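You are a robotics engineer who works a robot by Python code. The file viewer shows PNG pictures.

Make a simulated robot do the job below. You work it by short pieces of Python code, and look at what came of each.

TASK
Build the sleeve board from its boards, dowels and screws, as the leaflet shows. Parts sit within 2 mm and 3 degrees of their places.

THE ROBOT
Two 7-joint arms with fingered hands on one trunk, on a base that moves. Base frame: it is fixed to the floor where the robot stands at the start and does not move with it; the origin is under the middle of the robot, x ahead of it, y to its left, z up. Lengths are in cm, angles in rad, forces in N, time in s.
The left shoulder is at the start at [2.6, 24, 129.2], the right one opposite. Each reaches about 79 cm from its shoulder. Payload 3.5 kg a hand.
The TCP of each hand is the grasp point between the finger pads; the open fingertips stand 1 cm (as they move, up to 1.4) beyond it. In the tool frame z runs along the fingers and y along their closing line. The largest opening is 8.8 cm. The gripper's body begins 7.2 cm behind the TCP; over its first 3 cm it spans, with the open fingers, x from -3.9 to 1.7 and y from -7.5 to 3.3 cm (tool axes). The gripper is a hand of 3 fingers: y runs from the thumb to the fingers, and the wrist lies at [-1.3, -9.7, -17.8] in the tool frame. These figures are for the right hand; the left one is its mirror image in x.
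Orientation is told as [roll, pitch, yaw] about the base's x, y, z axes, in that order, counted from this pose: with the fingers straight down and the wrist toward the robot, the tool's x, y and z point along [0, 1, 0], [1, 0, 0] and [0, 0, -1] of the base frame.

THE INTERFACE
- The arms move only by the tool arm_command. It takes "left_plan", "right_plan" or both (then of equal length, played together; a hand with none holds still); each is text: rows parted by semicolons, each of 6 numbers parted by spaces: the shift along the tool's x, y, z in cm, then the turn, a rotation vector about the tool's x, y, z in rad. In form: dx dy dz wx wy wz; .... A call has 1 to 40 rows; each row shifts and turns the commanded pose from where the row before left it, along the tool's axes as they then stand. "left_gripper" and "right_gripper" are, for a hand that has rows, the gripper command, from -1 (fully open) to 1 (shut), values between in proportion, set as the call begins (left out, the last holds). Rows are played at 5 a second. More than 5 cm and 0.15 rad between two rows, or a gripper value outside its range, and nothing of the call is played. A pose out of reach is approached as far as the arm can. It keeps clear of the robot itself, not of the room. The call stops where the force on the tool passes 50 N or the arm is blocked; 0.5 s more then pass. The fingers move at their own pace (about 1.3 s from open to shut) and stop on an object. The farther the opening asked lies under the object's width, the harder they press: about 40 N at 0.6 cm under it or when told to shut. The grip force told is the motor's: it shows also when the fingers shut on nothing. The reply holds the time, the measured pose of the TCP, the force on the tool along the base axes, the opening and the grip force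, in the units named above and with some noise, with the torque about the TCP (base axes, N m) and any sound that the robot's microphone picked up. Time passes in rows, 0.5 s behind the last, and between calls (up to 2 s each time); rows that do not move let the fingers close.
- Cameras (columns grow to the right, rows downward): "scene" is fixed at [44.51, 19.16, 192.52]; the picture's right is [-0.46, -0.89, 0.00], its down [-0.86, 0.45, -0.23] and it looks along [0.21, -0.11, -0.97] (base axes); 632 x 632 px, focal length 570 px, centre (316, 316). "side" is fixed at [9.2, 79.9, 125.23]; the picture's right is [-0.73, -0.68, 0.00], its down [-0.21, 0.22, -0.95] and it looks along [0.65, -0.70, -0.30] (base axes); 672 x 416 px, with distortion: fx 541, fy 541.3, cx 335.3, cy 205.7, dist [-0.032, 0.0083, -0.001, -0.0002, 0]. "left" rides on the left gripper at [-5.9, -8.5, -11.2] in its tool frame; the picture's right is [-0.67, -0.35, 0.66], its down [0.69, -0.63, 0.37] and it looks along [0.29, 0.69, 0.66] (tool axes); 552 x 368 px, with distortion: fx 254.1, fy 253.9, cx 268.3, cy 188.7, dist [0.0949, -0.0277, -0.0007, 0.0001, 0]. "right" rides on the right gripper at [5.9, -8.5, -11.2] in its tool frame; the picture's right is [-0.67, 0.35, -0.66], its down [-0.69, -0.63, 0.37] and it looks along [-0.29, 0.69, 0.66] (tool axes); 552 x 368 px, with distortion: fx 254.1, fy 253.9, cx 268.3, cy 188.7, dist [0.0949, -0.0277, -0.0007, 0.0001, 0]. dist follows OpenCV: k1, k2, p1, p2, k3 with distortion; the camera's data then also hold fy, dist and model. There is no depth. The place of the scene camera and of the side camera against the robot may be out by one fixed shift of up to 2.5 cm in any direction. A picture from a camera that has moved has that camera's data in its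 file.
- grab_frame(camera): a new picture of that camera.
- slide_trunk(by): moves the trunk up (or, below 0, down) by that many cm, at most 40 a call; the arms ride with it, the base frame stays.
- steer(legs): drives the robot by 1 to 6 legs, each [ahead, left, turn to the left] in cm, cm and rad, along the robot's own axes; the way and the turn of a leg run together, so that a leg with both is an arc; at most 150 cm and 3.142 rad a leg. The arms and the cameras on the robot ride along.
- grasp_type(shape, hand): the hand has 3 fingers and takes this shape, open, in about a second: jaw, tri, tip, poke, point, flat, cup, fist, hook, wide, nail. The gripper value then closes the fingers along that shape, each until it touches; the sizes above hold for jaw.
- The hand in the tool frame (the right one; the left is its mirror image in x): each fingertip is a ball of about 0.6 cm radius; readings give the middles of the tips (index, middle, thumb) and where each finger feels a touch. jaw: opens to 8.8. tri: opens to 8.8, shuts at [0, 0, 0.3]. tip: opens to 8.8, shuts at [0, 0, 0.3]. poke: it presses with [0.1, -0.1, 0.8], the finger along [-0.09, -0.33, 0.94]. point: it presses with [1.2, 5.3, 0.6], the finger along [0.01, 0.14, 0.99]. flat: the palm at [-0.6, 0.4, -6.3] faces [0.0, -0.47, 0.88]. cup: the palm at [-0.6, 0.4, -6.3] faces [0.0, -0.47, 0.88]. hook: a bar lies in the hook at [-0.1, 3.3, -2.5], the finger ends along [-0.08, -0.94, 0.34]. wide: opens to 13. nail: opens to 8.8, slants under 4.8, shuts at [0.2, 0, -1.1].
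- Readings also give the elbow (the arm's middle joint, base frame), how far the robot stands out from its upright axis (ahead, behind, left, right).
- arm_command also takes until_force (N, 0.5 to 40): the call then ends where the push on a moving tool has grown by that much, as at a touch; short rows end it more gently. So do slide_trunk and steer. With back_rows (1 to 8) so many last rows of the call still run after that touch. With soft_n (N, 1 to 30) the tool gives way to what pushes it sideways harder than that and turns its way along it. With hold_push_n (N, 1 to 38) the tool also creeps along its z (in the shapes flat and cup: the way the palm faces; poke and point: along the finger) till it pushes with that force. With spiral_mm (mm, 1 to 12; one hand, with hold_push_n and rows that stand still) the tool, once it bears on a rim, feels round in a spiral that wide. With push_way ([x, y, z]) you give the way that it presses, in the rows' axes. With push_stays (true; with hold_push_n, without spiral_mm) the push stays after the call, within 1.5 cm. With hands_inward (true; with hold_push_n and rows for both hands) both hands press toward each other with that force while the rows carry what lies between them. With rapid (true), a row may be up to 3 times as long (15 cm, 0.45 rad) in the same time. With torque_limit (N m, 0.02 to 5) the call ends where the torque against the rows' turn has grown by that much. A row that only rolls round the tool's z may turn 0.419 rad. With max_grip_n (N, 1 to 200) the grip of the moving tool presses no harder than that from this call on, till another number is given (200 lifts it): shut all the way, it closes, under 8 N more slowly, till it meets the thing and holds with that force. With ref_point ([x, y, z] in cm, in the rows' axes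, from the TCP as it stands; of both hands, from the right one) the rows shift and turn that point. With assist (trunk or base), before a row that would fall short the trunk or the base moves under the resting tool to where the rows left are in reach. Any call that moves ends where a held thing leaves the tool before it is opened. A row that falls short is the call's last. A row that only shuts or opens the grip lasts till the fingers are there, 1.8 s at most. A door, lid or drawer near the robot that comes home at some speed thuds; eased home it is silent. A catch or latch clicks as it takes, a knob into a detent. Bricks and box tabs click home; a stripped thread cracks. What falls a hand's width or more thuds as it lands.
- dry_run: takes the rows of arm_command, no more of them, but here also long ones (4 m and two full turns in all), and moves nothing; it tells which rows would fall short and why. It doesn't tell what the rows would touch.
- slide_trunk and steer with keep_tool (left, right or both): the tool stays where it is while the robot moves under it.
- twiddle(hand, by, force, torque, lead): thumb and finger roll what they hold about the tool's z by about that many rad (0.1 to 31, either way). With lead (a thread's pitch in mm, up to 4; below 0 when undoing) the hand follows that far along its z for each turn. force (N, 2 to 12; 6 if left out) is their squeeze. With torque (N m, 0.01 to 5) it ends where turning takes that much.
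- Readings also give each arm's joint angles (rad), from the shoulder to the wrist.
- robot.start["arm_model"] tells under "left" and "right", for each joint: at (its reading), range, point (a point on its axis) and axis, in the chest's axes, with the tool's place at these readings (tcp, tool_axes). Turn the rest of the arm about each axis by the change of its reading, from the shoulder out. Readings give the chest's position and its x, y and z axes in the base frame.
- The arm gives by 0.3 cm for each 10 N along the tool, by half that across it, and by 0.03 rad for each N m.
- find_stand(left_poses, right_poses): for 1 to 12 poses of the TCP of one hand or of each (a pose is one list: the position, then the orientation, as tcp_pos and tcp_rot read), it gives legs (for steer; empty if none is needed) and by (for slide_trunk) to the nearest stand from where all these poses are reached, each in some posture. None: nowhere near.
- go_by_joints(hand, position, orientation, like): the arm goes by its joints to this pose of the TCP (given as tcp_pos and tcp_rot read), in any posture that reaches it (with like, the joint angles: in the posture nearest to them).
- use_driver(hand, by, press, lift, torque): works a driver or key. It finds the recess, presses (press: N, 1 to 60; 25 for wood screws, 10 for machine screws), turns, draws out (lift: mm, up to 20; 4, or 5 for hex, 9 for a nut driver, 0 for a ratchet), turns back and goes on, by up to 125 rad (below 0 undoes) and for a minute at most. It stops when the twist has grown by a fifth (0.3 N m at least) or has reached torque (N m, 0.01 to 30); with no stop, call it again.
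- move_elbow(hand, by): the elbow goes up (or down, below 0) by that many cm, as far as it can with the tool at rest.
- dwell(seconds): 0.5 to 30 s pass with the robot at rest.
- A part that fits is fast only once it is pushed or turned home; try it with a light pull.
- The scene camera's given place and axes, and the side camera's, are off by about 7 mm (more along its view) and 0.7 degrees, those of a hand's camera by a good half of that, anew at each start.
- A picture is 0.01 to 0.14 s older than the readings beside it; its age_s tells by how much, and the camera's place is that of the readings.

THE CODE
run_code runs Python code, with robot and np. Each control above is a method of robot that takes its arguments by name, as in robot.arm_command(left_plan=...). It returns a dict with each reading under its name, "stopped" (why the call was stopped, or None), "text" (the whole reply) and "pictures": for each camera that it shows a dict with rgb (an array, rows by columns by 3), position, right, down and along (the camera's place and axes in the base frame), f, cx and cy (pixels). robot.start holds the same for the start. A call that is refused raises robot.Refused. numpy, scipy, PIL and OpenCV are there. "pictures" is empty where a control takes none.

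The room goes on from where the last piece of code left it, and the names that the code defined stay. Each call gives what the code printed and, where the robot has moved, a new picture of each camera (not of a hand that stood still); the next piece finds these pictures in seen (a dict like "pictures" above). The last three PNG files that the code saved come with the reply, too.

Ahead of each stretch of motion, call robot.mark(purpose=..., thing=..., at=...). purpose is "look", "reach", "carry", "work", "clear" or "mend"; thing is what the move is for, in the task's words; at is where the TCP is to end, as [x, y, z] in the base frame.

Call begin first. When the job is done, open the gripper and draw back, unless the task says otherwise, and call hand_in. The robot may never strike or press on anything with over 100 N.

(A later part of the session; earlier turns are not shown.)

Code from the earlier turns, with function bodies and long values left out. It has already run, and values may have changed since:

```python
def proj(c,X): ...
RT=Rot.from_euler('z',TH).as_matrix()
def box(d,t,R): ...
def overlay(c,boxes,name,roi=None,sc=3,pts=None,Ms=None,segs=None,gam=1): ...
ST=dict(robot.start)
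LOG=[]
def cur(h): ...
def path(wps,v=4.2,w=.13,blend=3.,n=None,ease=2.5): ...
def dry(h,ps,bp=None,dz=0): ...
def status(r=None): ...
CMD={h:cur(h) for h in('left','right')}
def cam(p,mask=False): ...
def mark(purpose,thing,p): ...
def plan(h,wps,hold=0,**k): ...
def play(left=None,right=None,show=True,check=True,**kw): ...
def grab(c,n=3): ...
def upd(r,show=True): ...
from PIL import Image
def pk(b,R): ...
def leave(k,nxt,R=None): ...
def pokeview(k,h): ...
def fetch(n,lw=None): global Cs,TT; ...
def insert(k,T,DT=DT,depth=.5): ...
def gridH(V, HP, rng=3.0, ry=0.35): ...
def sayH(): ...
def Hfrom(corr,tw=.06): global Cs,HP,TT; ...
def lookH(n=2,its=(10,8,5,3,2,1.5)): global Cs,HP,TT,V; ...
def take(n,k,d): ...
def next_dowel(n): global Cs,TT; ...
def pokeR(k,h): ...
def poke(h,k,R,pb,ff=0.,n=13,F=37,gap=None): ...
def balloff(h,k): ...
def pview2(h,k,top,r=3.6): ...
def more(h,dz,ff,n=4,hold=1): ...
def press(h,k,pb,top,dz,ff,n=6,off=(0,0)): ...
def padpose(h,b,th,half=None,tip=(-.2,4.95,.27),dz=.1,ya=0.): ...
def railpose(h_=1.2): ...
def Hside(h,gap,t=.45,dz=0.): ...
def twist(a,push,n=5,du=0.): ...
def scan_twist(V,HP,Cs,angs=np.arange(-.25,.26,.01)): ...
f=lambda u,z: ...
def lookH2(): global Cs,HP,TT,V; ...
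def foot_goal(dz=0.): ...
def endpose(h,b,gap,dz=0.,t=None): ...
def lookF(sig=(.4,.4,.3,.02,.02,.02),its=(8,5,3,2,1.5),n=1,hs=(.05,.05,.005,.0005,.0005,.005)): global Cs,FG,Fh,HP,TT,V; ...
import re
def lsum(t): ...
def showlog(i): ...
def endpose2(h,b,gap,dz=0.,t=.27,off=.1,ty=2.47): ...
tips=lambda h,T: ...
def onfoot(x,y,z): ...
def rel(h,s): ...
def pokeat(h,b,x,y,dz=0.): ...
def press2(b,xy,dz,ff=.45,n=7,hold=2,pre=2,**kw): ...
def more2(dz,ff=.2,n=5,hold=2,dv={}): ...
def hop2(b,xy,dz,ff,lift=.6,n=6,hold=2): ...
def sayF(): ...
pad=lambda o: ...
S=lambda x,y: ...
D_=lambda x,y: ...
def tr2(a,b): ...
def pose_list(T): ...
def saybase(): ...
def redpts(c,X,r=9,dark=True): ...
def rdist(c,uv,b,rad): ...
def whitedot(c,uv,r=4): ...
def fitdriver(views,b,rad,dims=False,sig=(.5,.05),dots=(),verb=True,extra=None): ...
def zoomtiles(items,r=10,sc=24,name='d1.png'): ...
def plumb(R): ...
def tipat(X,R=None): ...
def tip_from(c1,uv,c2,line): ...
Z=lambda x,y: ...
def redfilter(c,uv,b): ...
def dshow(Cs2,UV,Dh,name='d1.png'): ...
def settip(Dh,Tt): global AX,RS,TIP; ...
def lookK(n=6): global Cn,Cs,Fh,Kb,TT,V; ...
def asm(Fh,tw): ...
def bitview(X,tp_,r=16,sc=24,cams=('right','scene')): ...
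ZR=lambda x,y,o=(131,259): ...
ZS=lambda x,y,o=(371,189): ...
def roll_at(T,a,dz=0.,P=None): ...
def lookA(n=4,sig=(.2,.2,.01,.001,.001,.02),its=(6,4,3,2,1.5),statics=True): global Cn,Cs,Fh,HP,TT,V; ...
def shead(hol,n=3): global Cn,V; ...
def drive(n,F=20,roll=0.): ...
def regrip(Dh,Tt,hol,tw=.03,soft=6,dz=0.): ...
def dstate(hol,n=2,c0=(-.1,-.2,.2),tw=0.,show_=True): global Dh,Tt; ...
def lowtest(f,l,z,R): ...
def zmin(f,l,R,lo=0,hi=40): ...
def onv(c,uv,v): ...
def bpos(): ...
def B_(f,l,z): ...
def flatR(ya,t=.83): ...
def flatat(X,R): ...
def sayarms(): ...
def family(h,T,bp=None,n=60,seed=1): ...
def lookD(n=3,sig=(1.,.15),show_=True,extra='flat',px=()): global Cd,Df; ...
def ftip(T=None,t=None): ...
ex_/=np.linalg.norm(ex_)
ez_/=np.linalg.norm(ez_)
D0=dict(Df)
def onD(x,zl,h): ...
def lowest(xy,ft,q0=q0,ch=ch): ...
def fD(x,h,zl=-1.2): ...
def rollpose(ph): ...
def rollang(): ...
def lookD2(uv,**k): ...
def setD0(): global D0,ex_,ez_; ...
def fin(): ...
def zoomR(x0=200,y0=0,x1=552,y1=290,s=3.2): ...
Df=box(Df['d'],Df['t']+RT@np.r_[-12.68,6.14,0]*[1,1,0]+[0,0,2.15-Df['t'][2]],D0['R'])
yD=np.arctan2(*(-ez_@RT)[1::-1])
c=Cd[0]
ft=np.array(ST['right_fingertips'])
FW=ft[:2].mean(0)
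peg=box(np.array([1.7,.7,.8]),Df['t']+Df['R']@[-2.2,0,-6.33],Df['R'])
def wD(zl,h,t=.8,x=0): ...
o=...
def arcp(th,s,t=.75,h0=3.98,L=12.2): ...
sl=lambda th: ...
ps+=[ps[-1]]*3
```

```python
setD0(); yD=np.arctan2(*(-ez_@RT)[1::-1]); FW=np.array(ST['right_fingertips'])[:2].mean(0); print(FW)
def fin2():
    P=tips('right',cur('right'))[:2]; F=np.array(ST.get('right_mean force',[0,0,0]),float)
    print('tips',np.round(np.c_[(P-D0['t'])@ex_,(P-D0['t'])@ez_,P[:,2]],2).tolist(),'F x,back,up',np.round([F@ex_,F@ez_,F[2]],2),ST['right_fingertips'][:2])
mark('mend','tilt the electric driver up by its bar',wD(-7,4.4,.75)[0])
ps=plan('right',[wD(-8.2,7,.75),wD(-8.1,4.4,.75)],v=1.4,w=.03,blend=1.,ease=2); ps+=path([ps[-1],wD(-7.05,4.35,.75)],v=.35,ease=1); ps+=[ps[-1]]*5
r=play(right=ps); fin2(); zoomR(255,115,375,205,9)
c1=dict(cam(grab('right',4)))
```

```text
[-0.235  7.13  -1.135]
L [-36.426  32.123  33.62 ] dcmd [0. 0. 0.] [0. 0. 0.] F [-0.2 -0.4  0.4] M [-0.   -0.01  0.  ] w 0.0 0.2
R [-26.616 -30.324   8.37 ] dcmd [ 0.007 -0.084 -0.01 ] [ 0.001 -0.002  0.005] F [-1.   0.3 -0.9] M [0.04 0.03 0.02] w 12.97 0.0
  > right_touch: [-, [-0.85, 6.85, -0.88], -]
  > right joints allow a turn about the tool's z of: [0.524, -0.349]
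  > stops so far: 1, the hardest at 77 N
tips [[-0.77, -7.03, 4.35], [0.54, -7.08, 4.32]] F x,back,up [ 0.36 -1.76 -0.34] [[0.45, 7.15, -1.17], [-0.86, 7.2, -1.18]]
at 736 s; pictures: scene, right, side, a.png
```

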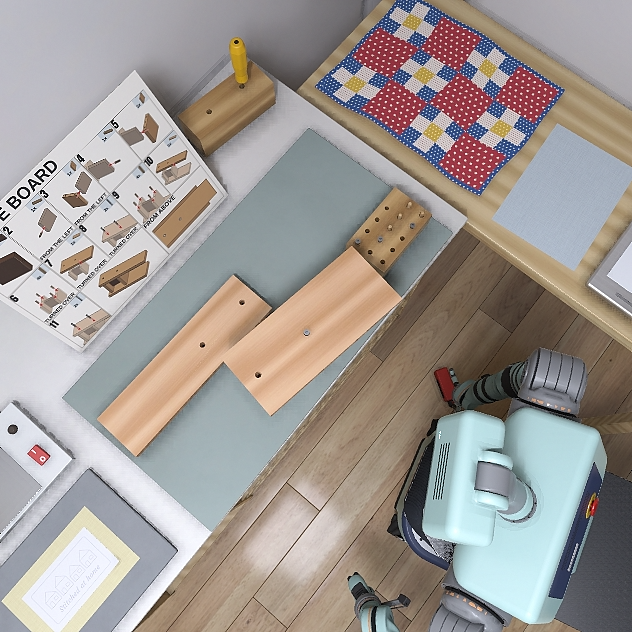

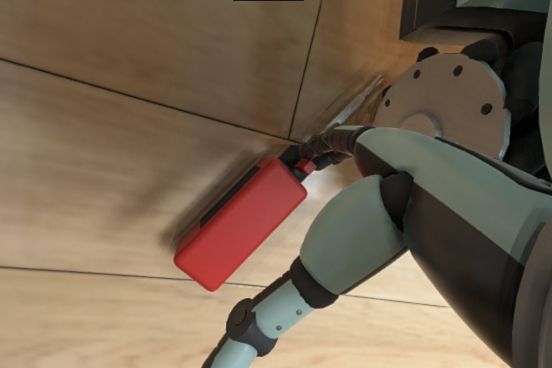

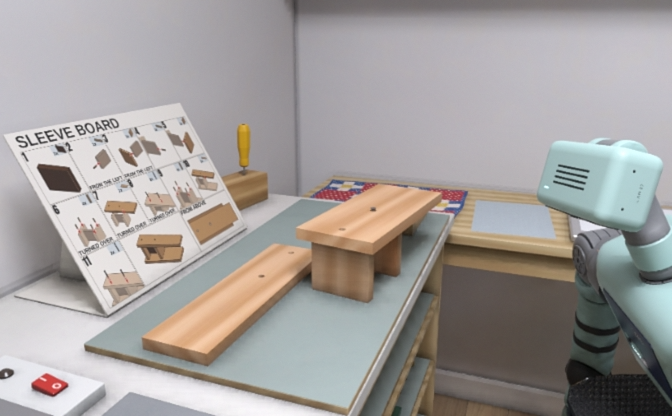

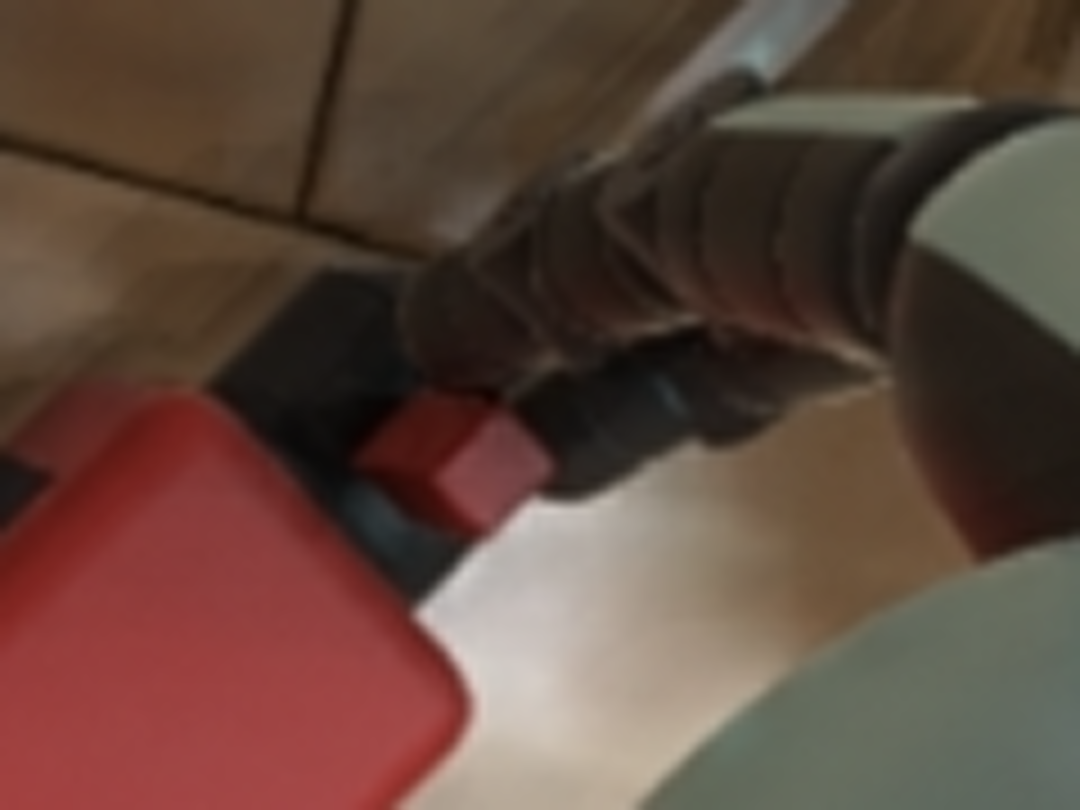

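```python
lookD2((383,75.5),sig=(.5,.05),show_=False)
p,R=CMD['right']
r=play(right=plan('right',[(p+ez_*.45+ex_*.08+[0,0,.5],R)],v=.17,ease=1,hold=5)); fin2(); zoomR(255,55,405,205,7)
c2=dict(cam(grab('right',4)))
```

```text
centre [-25.436 -30.752   2.09 ] axis [ 0.841 -0.541 -0.007] up [-1.    -0.001] tip [-39.357 -21.802   2.202] back [-20.894 -33.672   2.053]
middle finger on driver [-2.183  0.637 -7.301] index [-2.205 -0.673 -7.268]
L [-36.426  32.123  33.62 ] dcmd [0. 0. 0.] [0. 0. 0.] F [-0.1  0.1 -0.4] M [-0.01  0.01  0.02] w 0.0 0.1
R [-26.219 -30.438   8.87 ] dcmd [-0.015 -0.017 -0.01 ] [ 0.    -0.001  0.003] F [-2.3  1.  -0.9] M [-0.02  0.04  0.03] w 13.0 0.0
  > right_touch: [[0.33, 6.73, -1.07], -, -]
  > right joints allow a turn about the tool's z of: [0.698, -0.349]
  > stops so far: 1, the hardest at 77 N
tips [[-0.7, -6.54, 4.95], [0.74, -6.74, 4.91]] F x,back,up [ 0.03 -1.34 -0.39] [[0.51, 7.01, -1.18], [-0.93, 7.18, -1.28]]
at 738 s; pictures: scene, right, side, a.png
```

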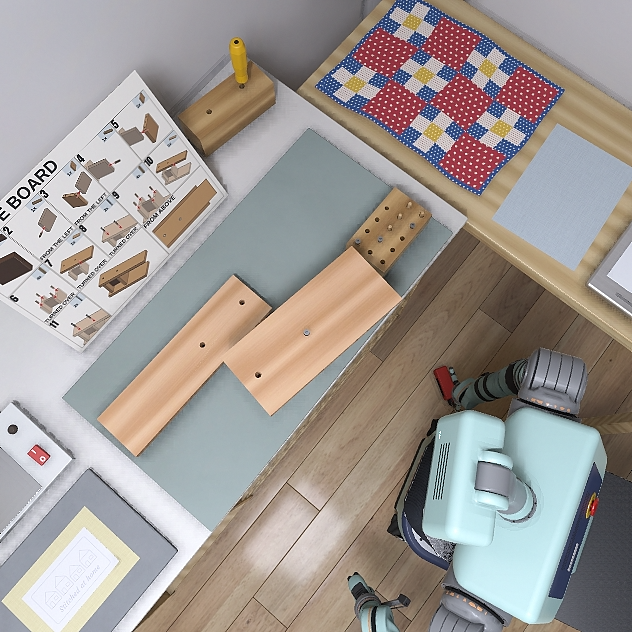

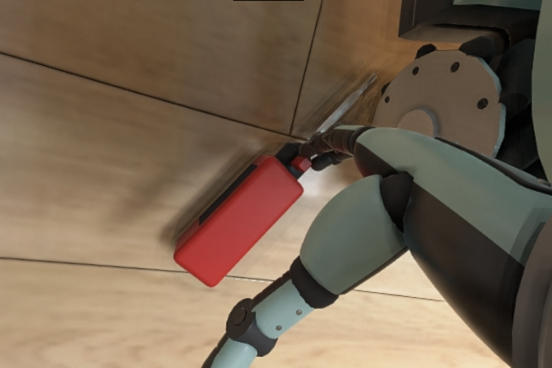

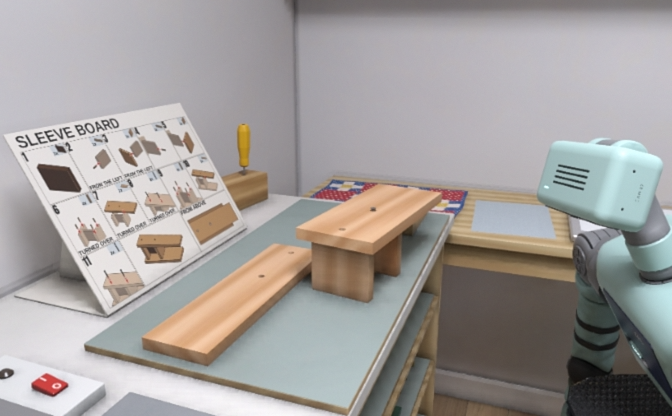

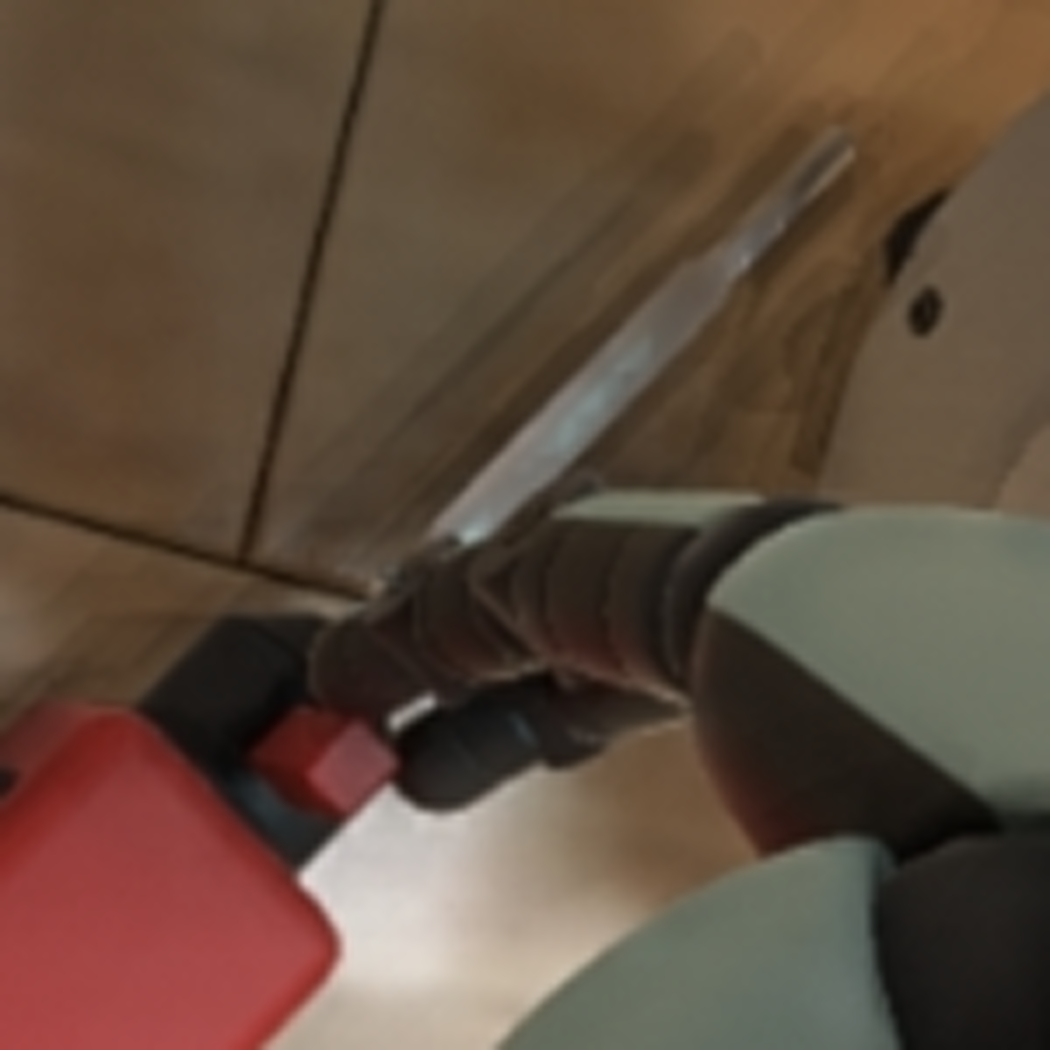

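```python
import collections,ast
tab=collections.defaultdict(list)
for l in LOG:
    t=l['text'] if isinstance(l,dict) else l
    for h in('left','right'):
        m=re.search(h+r'_shape: (\w+)',t); f=re.search(h+r'_fingertips: (.*)',t); w=re.search(h+r'_grip_width: (.*)',t); tc=re.search(h+r'_touch',t)
        if m and f and w and not tc:
            try: a=np.array(ast.literal_eval(f.group(1)))
            except: continue
            if h=='left': a[:,0]*=-1
            tab[(m.group(1),round(float(w.group(1))))].append(a)
for k in sorted(tab): print(k,len(tab[k]),np.round(np.median(tab[k],0),2).tolist())
print(); 
seen_=set()
for l in LOG:
    t=l['text'] if isinstance(l,dict) else l
    if 'right_shape: flat' in t:
        f=re.search(r'right_fingertips: (.*)',t).group(1); tc=re.search(r'right_touch: (.*)',t)
        if f not in seen_: seen_.add(f); print(f,tc and tc.group(1))
```

```text
('flat', 0) 12 [[1.01, 8.01, -2.02], [-0.93, 8.94, -1.68], [3.41, 4.79, -3.96]]
('flat', 8) 1 [[1.19, 7.66, -1.6], [-1.04, 8.51, -1.2], [3.65, 4.38, -3.7]]
('jaw', 0) 5 [[0.53, -0.25, 0.07], [-0.92, -0.12, 0.19], [-0.13, 0.31, -0.14]]
('jaw', 1) 1 [[0.48, 1.24, 0.31], [-0.84, 1.21, 0.42], [0.12, -1.5, 0.3]]
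('jaw', 2) 6 [[0.48, 1.48, 0.38], [-0.86, 1.41, 0.34], [-0.01, -1.48, 0.34]]
('jaw', 4) 4 [[0.47, 2.61, 0.4], [-0.88, 2.62, 0.3], [0.0, -2.72, 0.26]]
('jaw', 5) 4 [[0.48, 3.11, 0.31], [-0.87, 3.15, 0.34], [-0.04, -3.28, 0.24]]
('jaw', 6) 3 [[0.49, 3.66, 0.47], [-0.9, 3.7, 0.34], [0.07, -3.66, 0.15]]
('jaw', 7) 2 [[0.47, 3.79, 0.31], [-0.9, 3.93, 0.28], [-0.04, -3.92, 0.25]]
('jaw', 8) 5 [[0.45, 4.62, 0.28], [-0.89, 4.36, 0.34], [-0.02, -4.73, 0.25]]
('jaw', 9) 70 [[0.43, 4.87, 0.21], [-0.9, 4.95, 0.4], [0.02, -5.09, 0.04]]
('nail', 0) 2 [[0.38, 0.3, -1.01], [-0.67, -0.3, -4.4], [0.23, -0.55, -1.08]]
('nail', 2) 5 [[0.18, 1.5, -1.05], [-0.72, -0.32, -3.97], [0.27, -1.55, -1.17]]
('nail', 3) 1 [[0.11, 1.97, -1.03], [-0.69, -0.33, -3.99], [0.09, -2.11, -1.25]]
('nail', 8) 1 [[0.04, 4.73, 0.2], [-0.76, -0.25, -3.5], [-0.03, -4.88, 0.17]]
('nail', 9) 1 [[-0.04, 4.88, 0.18], [-0.72, -0.32, -3.97], [0.04, -4.85, 0.16]]
('poke', 0) 90 [[0.22, -0.05, 0.23], [-0.81, -0.36, -3.98], [0.46, -0.24, -3.38]]
('tip', 0) 14 [[0.16, 0.26, 0.3], [-0.74, -0.26, -4.21], [-0.08, -0.49, 0.2]]
('tip', 1) 1 [[0.0, 1.26, 0.34], [-0.61, -0.32, -3.96], [-0.01, -1.41, 0.3]]
('tip', 2) 13 [[-0.01, 1.44, 0.38], [-0.74, -0.27, -3.97], [0.0, -1.51, 0.28]]
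('tip', 3) 7 [[-0.01, 2.1, 0.36], [-0.74, -0.28, -3.97], [-0.02, -2.13, 0.22]]
('tip', 4) 11 [[0.03, 2.46, 0.32], [-0.74, -0.33, -3.99], [0.01, -2.56, 0.3]]
('tip', 5) 4 [[-0.04, 3.28, 0.29], [-0.7, -0.3, -3.89], [-0.02, -3.38, 0.26]]
('tip', 6) 8 [[-0.01, 3.33, 0.34], [-0.79, -0.32, -4.0], [-0.0, -3.4, 0.2]]
('tip', 8) 19 [[-0.04, 4.94, 0.22], [-0.84, -0.26, -3.88], [-0.01, -4.99, 0.12]]
('tri', 2) 11 [[0.67, 1.47, 0.36], [-0.68, 1.47, 0.34], [0.02, -1.51, 0.24]]
('tri', 8) 1 [[0.72, 4.72, 0.39], [-0.67, 4.93, 0.29], [-0.04, -4.91, 0.12]]
('wide', 2) 1 [[0.44, 1.24, 0.3], [-1.01, 1.76, 0.32], [0.05, -1.24, 0.12]]
('wide', 3) 1 [[0.56, 1.53, 0.17], [-0.91, 1.83, 0.21], [0.09, -1.13, 0.0]]
('wide', 11) 6 [[0.5, 6.22, -0.61], [-0.91, 6.3, -0.45], [-0.0, -6.27, -0.62]]
('wide', 12) 4 [[0.51, 6.35, -0.7], [-0.9, 6.36, -0.55], [-0.01, -6.43, -0.7]]
('wide', 13) 3 [[0.49, 7.0, -1.17], [-0.92, 7.1, -1.1], [-0.08, -7.09, -1.29]]

[[1.19, 7.66, -1.6], [-1.04, 8.51, -1.2], [3.65, 4.38, -3.7]] None
[[1.01, 8.01, -2.02], [-0.93, 8.94, -1.68], [3.41, 4.79, -3.96]] None
[[1.01, 8.01, -2.02], [-1.04, 8.72, -1.36], [3.41, 4.79, -3.96]] [-, [-0.84, 9.41, -1.27], -]
[[1.01, 8.01, -2.02], [-0.94, 8.96, -1.68], [3.41, 4.79, -3.96]] [-, [-0.79, 9.62, -1.69], -]
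[[1.01, 8.01, -2.02], [-0.89, 8.86, -1.72], [3.41, 4.79, -3.96]] None
[[1.01, 8.01, -2.02], [-0.92, 8.95, -2.07], [3.41, 4.79, -3.96]] [-, [-1.45, 9.6, -1.85], -]
[[1.01, 8.01, -2.02], [-0.97, 9.02, -1.64], [3.41, 4.79, -3.96]] None
[[1.01, 8.01, -2.02], [-0.95, 8.74, -1.66], [3.41, 4.79, -3.96]] None
[[1.01, 8.01, -2.02], [-0.95, 8.87, -1.74], [3.41, 4.79, -3.96]] [-, [-1.28, 9.24, -2.17], -]
[[1.01, 8.01, -2.02], [-0.88, 9.01, -2.15], [3.41, 4.79, -3.96]] [-, [-1.18, 9.5, -2.77], -]
[[1.01, 8.01, -2.02], [-0.92, 8.91, -1.68], [3.41, 4.79, -3.96]] None
at 738 s; pictures: none, as the robot has not moved
```

```python
lookD2((375.5,75),sig=(.5,.05),show_=False); setD0(); yD=np.arctan2(*(-ez_@RT)[1::-1])
FI=np.array([1.01,8.01,-2.02]); FM=np.array([-.93,8.92,-1.68]); FG=np.r_[.04,FM[1:]]
def sD(x,zl,h,t=.78): Rw=flatR(yD,t); return onD(x,zl,h)-Rw@FG,Rw
p,R=CMD['right']; Th=sD(.2,-6.55,6.6)
mark('mend','clamp the bar of the electric driver between two fingers',sD(0,-6.55,4)[0])
r=play(right=plan('right',[(p-ez_*.4+[0,0,1.2],R),Th],v=.8,w=.03,blend=.5,ease=1.5,hold=2)); fin2()
c=cam(grab('right',4)); uv=proj(c,Df['t']-Df['R'][:,2]*16.55)[0]; print(uv)
peg=box(np.array([1.7,.8,.8]),Df['t']+Df['R']@[-2.2,0,-6.38],Df['R'])
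o=overlay(c,[peg,Df],None,roi=(250,50,400,200),sc=7,pts=np.r_[tips('right',cur('right'))[:2],[Df['t']-Df['R'][:,2]*16.55]]); Image.fromarray(o).save('a.png')
```

```text
centre [-25.109 -30.98    2.056] axis [ 0.846 -0.533  0.   ] up [-1.    -0.003] tip [-39.11  -22.156   2.052] back [-20.541 -33.86    2.058]
middle finger on driver [-2.855  0.906 -7.332] index [-2.893 -0.538 -7.166]
L [-36.429  32.113  33.62 ] dcmd [-0.004 -0.009  0.   ] [0. 0. 0.] F [-0.  -0.1 -0.4] M [-0.03 -0.02  0.02] w 0.0 0.0
R [-24.133 -31.358  11.81 ] dcmd [ 0.025 -0.061  0.131] [-0.002  0.004  0.001] F [-0.2 -0.4 -0.3] M [-0.03 -0.01 -0.01] w 12.9 0.1
  > right joints allow a turn about the tool's z of: [1.047, -0.524]
  > stops so far: 1, the hardest at 77 N
tips [[-0.35, -4.87, 7.66], [1.05, -4.8, 7.67]] F x,back,up [ 0.07 -0.22 -0.43] [[0.53, 7.12, -1.18], [-0.87, 7.05, -1.14]]
[377.85   63.313]
at 740 s; pictures: scene, right, side, a.png
```

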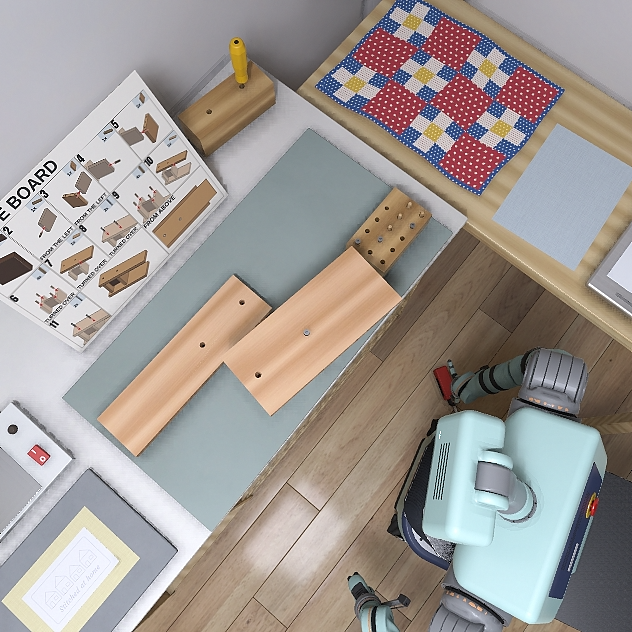

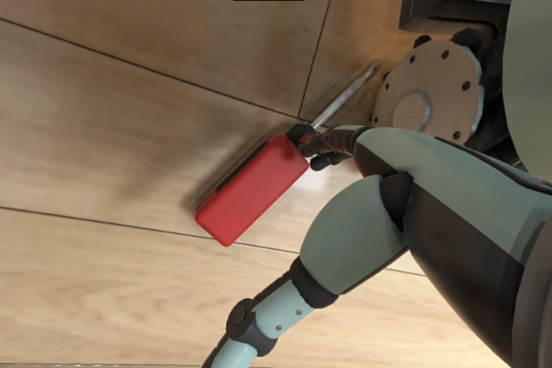

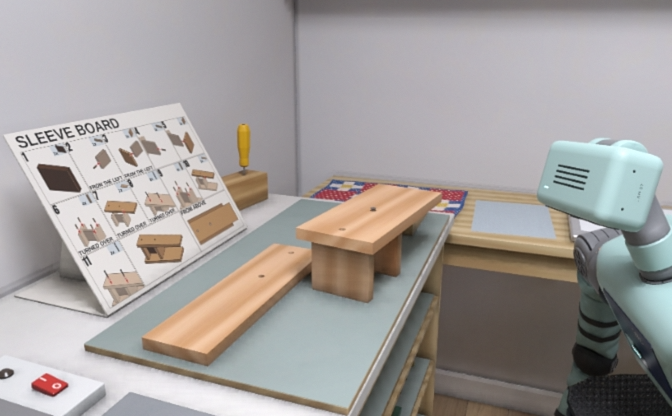

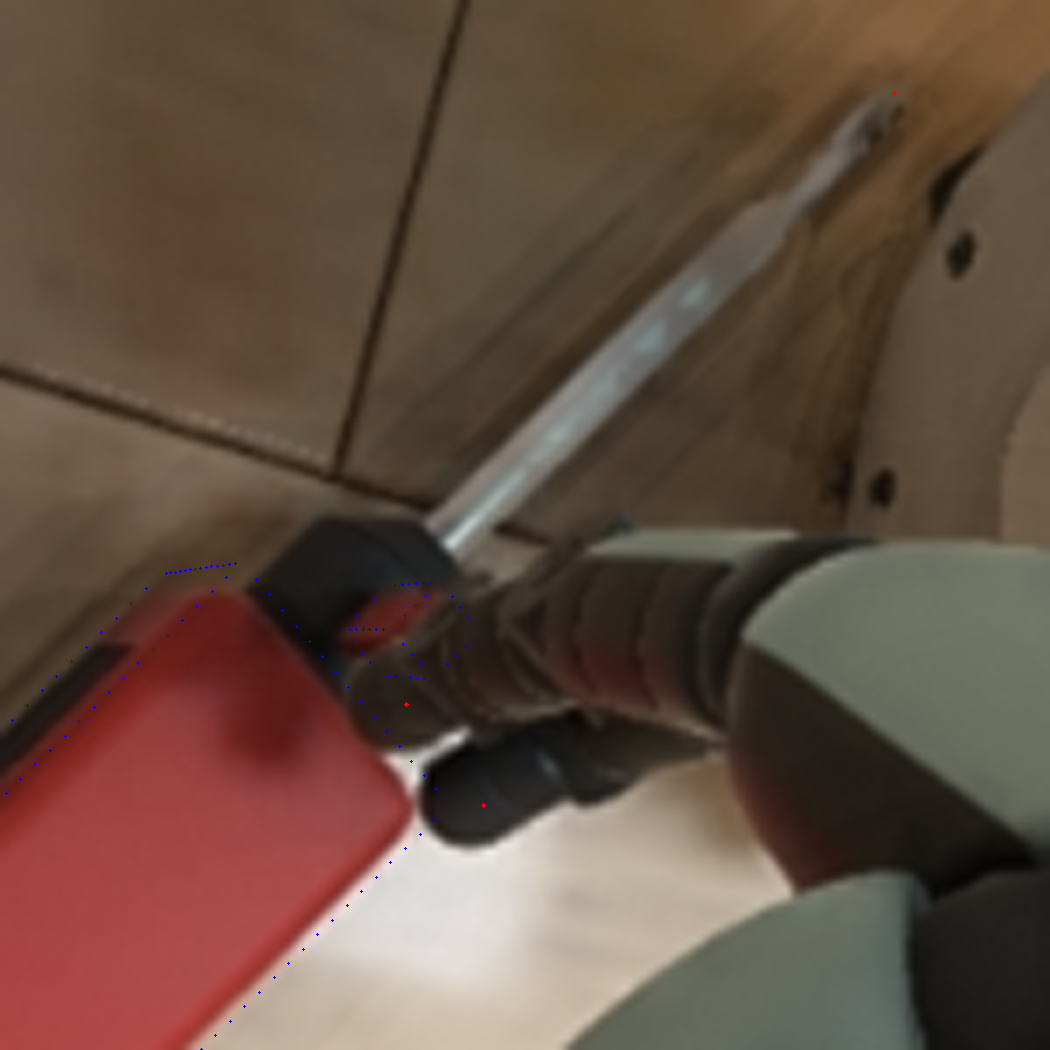

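```python
lookD2((377.6,64.8),sig=(.3,.03),show_=False); setD0(); yD=np.arctan2(*(-ez_@RT)[1::-1])
r=robot.grasp_type(shape='flat',hand='right'); upd(r,False); print(ST['right_fingertips'])
def fin3():
    T=cur('right'); P=np.array([T[0]+T[1]@t for t in(FI,FM)]); F=np.array(ST.get('right_mean force',[0,0,0]),float)
    print('nominal tips',np.round(np.c_[(P-D0['t'])@ex_,(P-D0['t'])@ez_,P[:,2]],2).tolist(),'F x,back,up',np.round([F@ex_,F@ez_,F[2]],2),ST['right_fingertips'][:2])
ps=plan('right',[sD(.25,-6.55,6.2)],v=.2,ease=1); ps+=path([ps[-1],sD(.25,-6.55,4.65)],v=.35,ease=1.5); ps+=[ps[-1]]*4
r=play(right=ps,until_force=6); fin3(); zoomR(220,50,400,230,6)
```

```text
centre [-25.    -31.021   2.103] axis [ 0.844 -0.536  0.001] up [-1.    -0.001] tip [-38.969 -22.146   2.087] back [-20.442 -33.916   2.108]
middle finger on driver [-5.574  1.    -4.908] index [-5.556 -0.401 -4.979]
[[0.95, 8.08, -2.11], [-0.89, 8.73, -1.54], [4.55, 3.96, -3.72]]
L [-36.429  32.113  33.62 ] dcmd [-0.004 -0.009  0.   ] [0. 0. 0.] F [0.2 0.  0.9] M [-0.   -0.01 -0.02] w 0.0 0.0
R [-24.042 -31.374   9.83 ] dcmd [-0.019 -0.077  0.101] [-0.002  0.004  0.005] F [0.3 0.5 0.4] M [-0.02  0.02  0.  ] w 0.0 0.2
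  > right joints allow a turn about the tool's z of: [0.698, -0.524]
  > stops so far: 1, the hardest at 77 N
nominal tips [[-0.84, -6.12, 5.65], [1.09, -6.54, 4.76]] F x,back,up [ 0.17 -0.03 -0.23] [[0.95, 8.08, -2.11], [-0.87, 8.9, -1.73]]
at 744 s; pictures: scene, right, side, a.png
```

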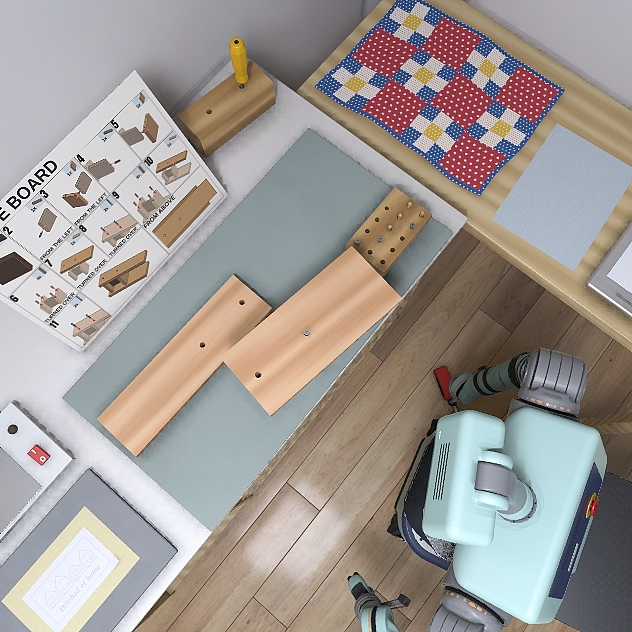

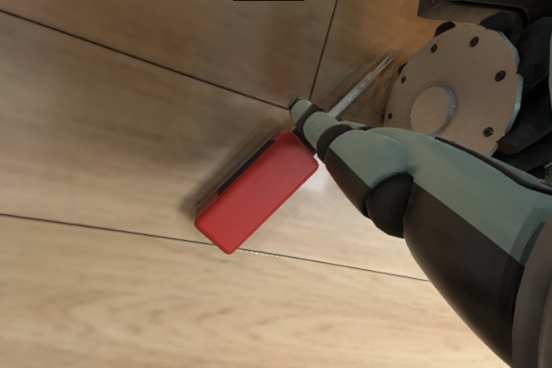

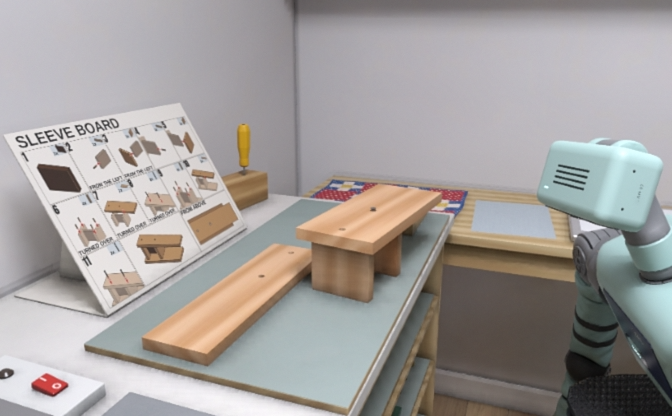

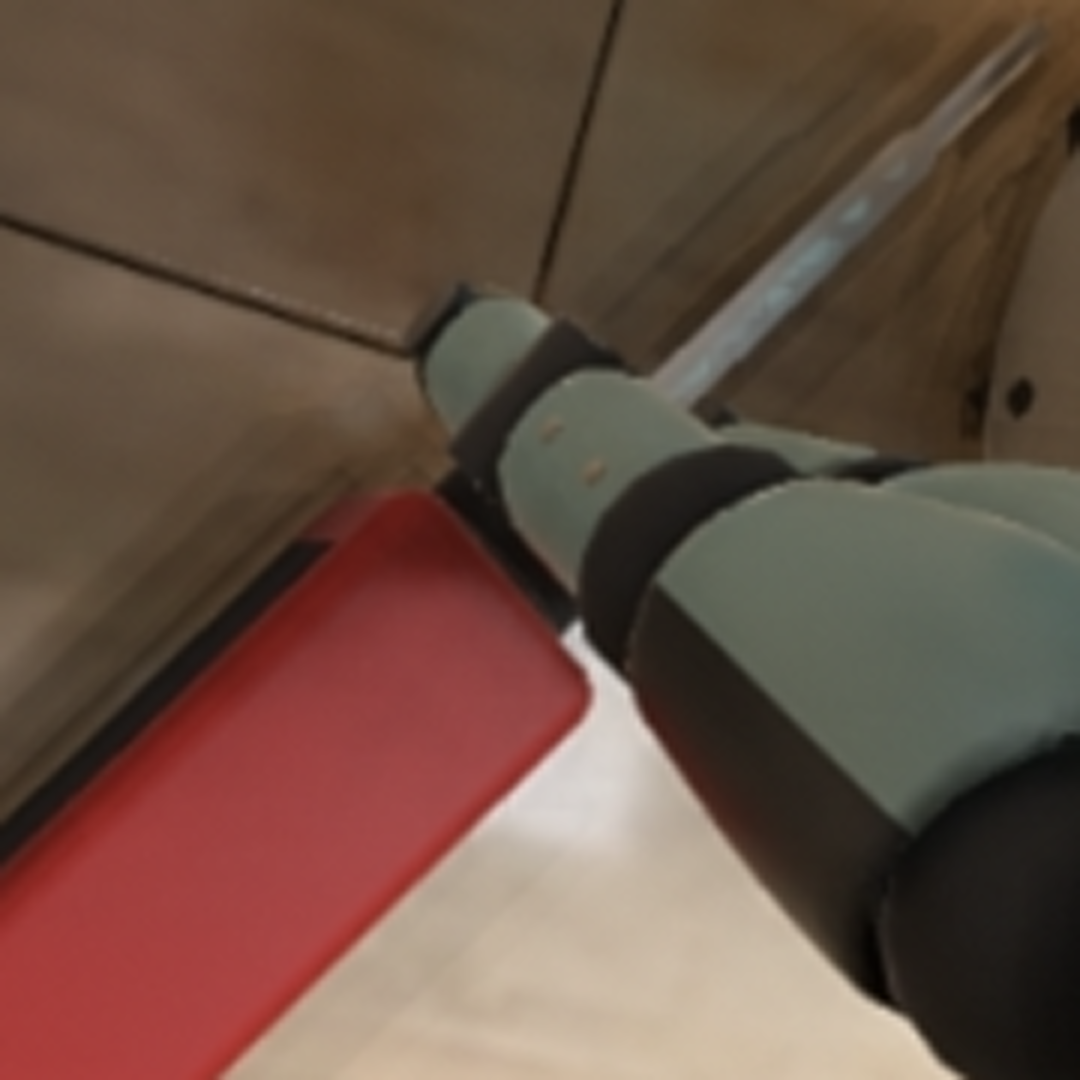

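```python
ps=plan('right',[sD(.03,-6.55,4.55),sD(.05,-6.55,3.85)],v=.2,ease=1,blend=.05); ps+=[ps[-1]]*4
r=play(right=ps,until_force=8); fin3(); zoomR(220,50,400,230,6)
```

```text
L [-36.435  32.127  33.61 ] dcmd [-0.009  0.004 -0.01 ] [0. 0. 0.] F [ 0.1 -0.   0.1] M [ 0.02  0.03 -0.01] w 0.0 0.2
R [-24.215 -31.551   8.93 ] dcmd [-0.085 -0.085  0.001] [ 0.002  0.004 -0.002] F [1.4 1.6 2.3] M [ 0.17  0.05 -0.17] w 8.06 0.1
  > right_touch: [[0.54, 7.92, -2.18], [-0.68, 9.4, -1.58], -]
  > right joints allow a turn about the tool's z of: [0.524, -0.349]
  > stops so far: 1, the hardest at 77 N
nominal tips [[-1.02, -6.19, 4.76], [0.92, -6.59, 3.88]] F x,back,up [1.67 0.37 2.6 ] [[1.03, 7.99, -1.93], [-0.97, 8.94, -1.75]]
at 746 s; pictures: scene, right, side, a.png
```

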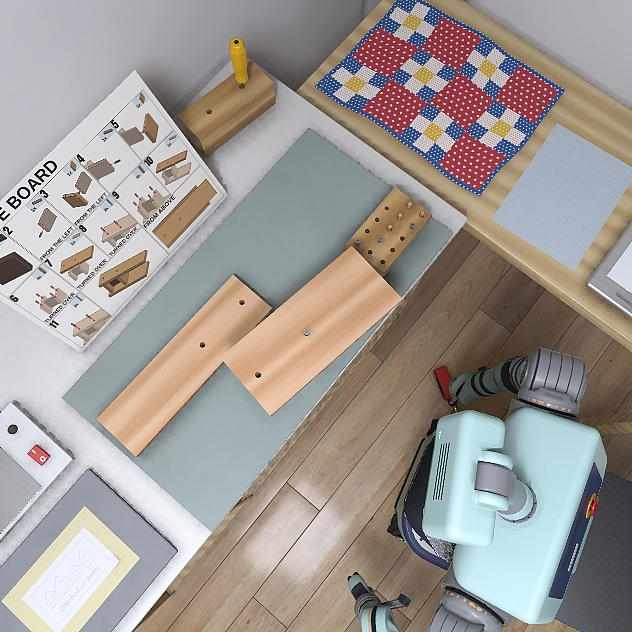

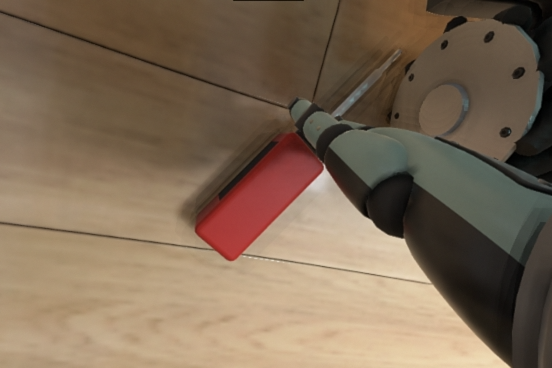

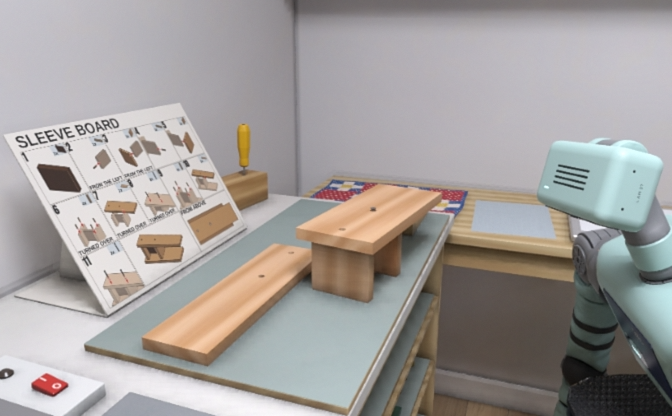

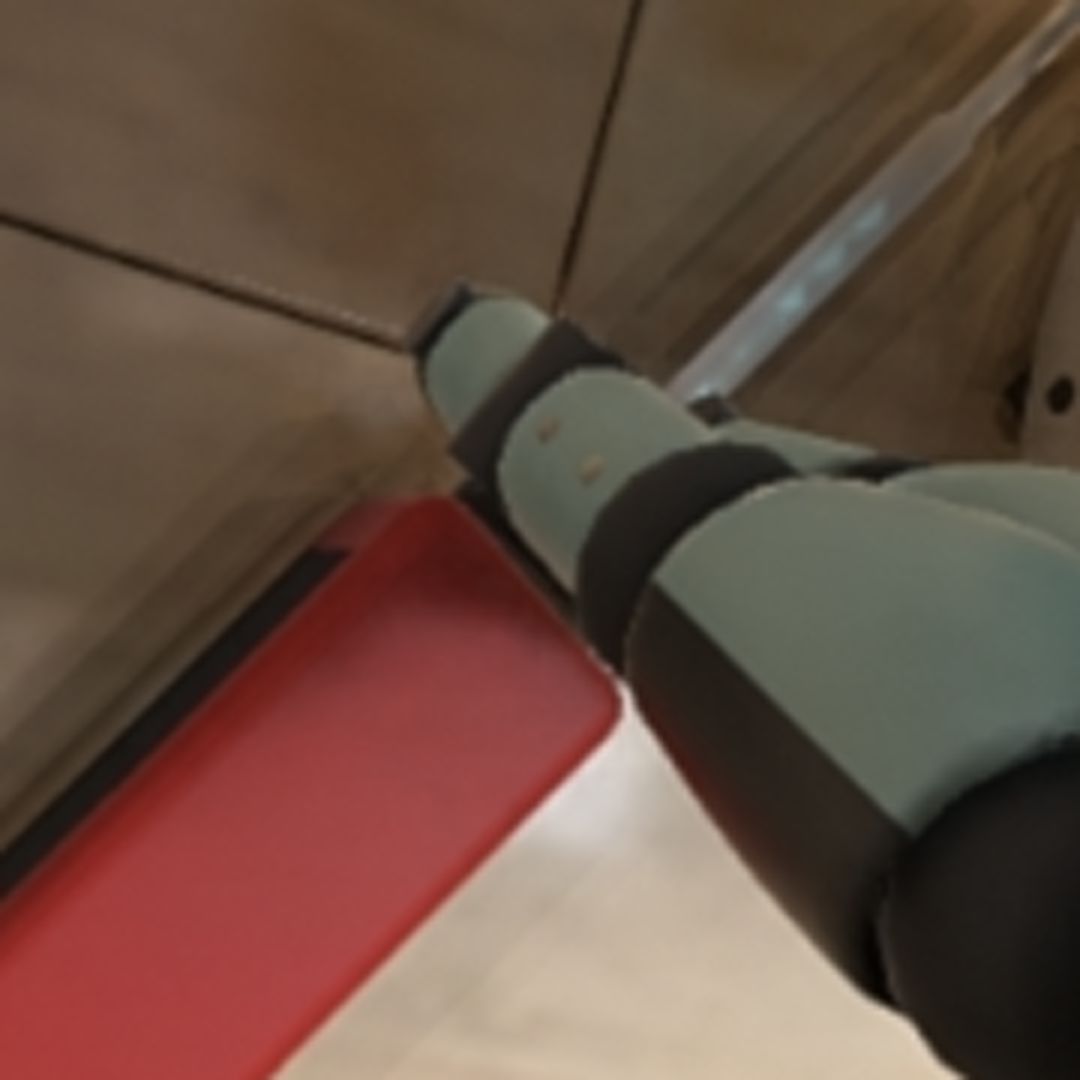

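```python
r=robot.grasp_type(shape='wide',hand='right'); upd(r,False); status(r); print(ST['right_fingertips'])
r=robot.dwell(seconds=.8); upd(r,False); status(r); fin2(); zoomR(250,60,410,220,6.5)
```

```text
L [-36.426  32.123  33.62 ] dcmd [0. 0. 0.] [0. 0. 0.] F [-0.9 -0.4 -0.1] M [ 0.02 -0.01  0.02] w 0.0 0.1
R [-24.199 -31.59    8.88 ] dcmd [-0.069 -0.124 -0.049] [-0.     0.005  0.004] F [-0.5  0.2  0.4] M [0.08 0.11 0.03] w 10.89 0.1
  > right_touch: [[0.3, 7.35, -1.95], [-0.67, 7.78, -0.95], -]
  > stops so far: 1, the hardest at 77 N
[[0.44, 6.99, -1.17], [-1.01, 7.41, -1.35], [1.07, -6.16, -0.63]]
L [-36.435  32.127  33.62 ] dcmd [-0.009  0.004  0.   ] [0. 0. 0.] F [-1.6  0.  -0.3] M [-0.   -0.03  0.02] w 0.0 0.0
R [-24.277 -31.568   9.   ] dcmd [-0.146 -0.102  0.071] [-0.004  0.001  0.003] F [ 0.7 -0.1  1.9] M [0.02 0.03 0.01] w 12.93 0.0
  > right_touch: [-, [-0.76, 7.2, -0.6], -]
  > stops so far: 1, the hardest at 77 N
tips [[-0.55, -4.88, 4.91], [0.74, -4.69, 4.78]] F x,back,up [ 0.31 -0.35  0.71] [[0.44, 6.99, -1.17], [-0.85, 6.94, -0.94]]
at 748 s; pictures: scene, right, side, a.png
```

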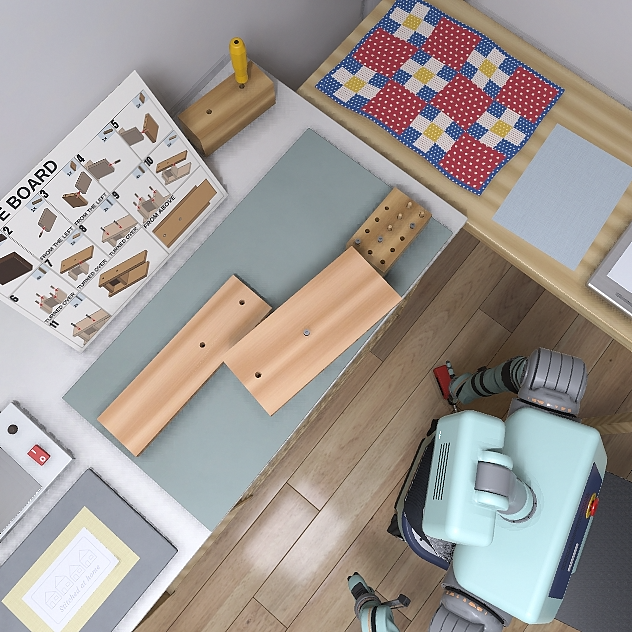

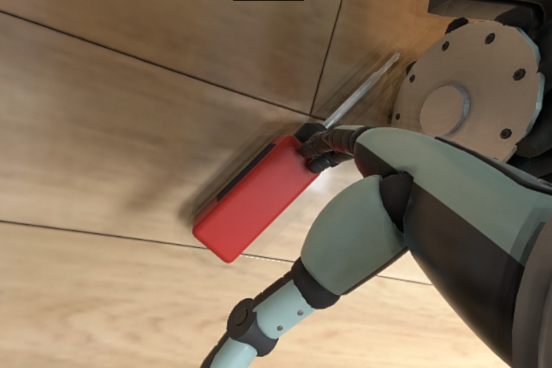

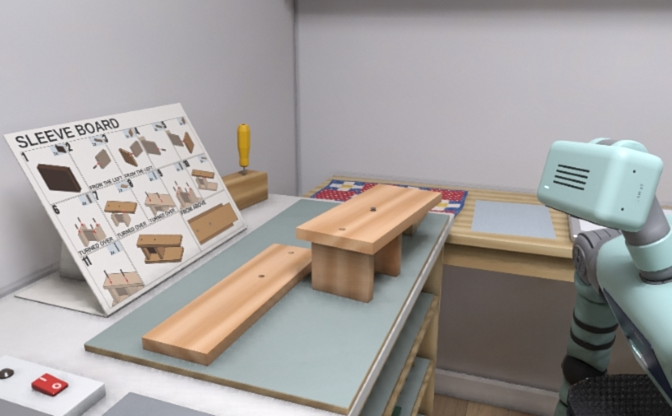

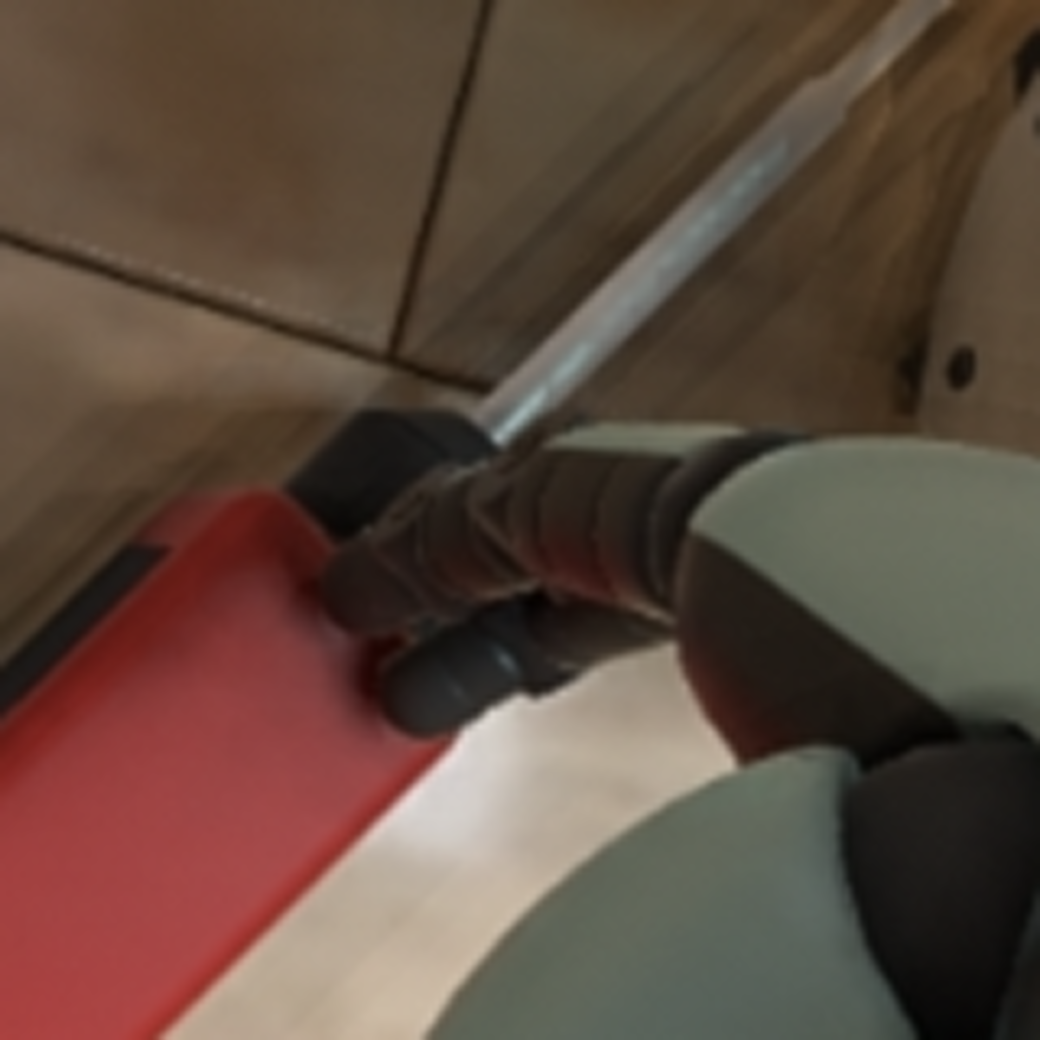

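```python
def tippx(c,G=None,rad=7):
    # farthest bright bit pixel along the axis near the predicted tip
    G=G or Df; return proj(c,G['t']-G['R'][:,2]*16.55)[0]
lookD2((398.5,53.5),sig=(.4,.04),show_=False); setD0(); yD=np.arctan2(*(-ez_@RT)[1::-1])
def sD(x,zl,h,t=.78,dy=-.14): Rw=flatR(yD+dy,t); return onD(x,zl,h)-Rw@np.r_[.04,(FI[1:]+FM[1:])/2],Rw
p,R=CMD['right']; Th=sD(.15,-6.9,7.0)
r=play(right=plan('right',[(p+ez_*.3+[0,0,1.4],R),Th],v=.8,w=.04,blend=.5,ease=1.5,hold=2)); fin2()
c=cam(grab('right',4)); uv=tippx(c); print(uv)
peg=box(np.array([1.7,.8,.8]),Df['t']+Df['R']@[-2.2,0,-6.38],Df['R'])
o=overlay(c,[peg,Df],None,roi=(250,30,420,200),sc=6,pts=np.r_[tips('right',cur('right'))[:2],[Df['t']-Df['R'][:,2]*16.55]]); Image.fromarray(o).save('a.png')
```

```text
centre [-24.99  -31.255   2.131] axis [ 0.849 -0.529 -0.002] up [-1.    -0.002] tip [-39.037 -22.505   2.166] back [-20.406 -34.11    2.12 ]
middle finger on driver [-2.639  0.975 -4.82 ] index [-2.769 -0.314 -5.026]
L [-36.429  32.113  33.62 ] dcmd [-0.004 -0.009  0.   ] [0. 0. 0.] F [-0.  -0.3  0.3] M [0.01 0.02 0.02] w 0.0 0.1
R [-25.169 -32.134  11.59 ] dcmd [-0.039  0.013 -0.048] [ 0.003 -0.     0.005] F [ 0.6 -0.1  1.2] M [ 0.01 -0.05  0.  ] w 12.99 0.0
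  > right joints allow a turn about the tool's z of: [1.047, -0.698]
  > stops so far: 1, the hardest at 77 N
tips [[-0.49, -5.49, 7.52], [0.95, -5.32, 7.37]] F x,back,up [0.11 0.86 0.07] [[0.44, 6.99, -1.17], [-1.01, 7.11, -1.08]]
[366.366  56.137]
at 750 s; pictures: scene, right, side, a.png
```

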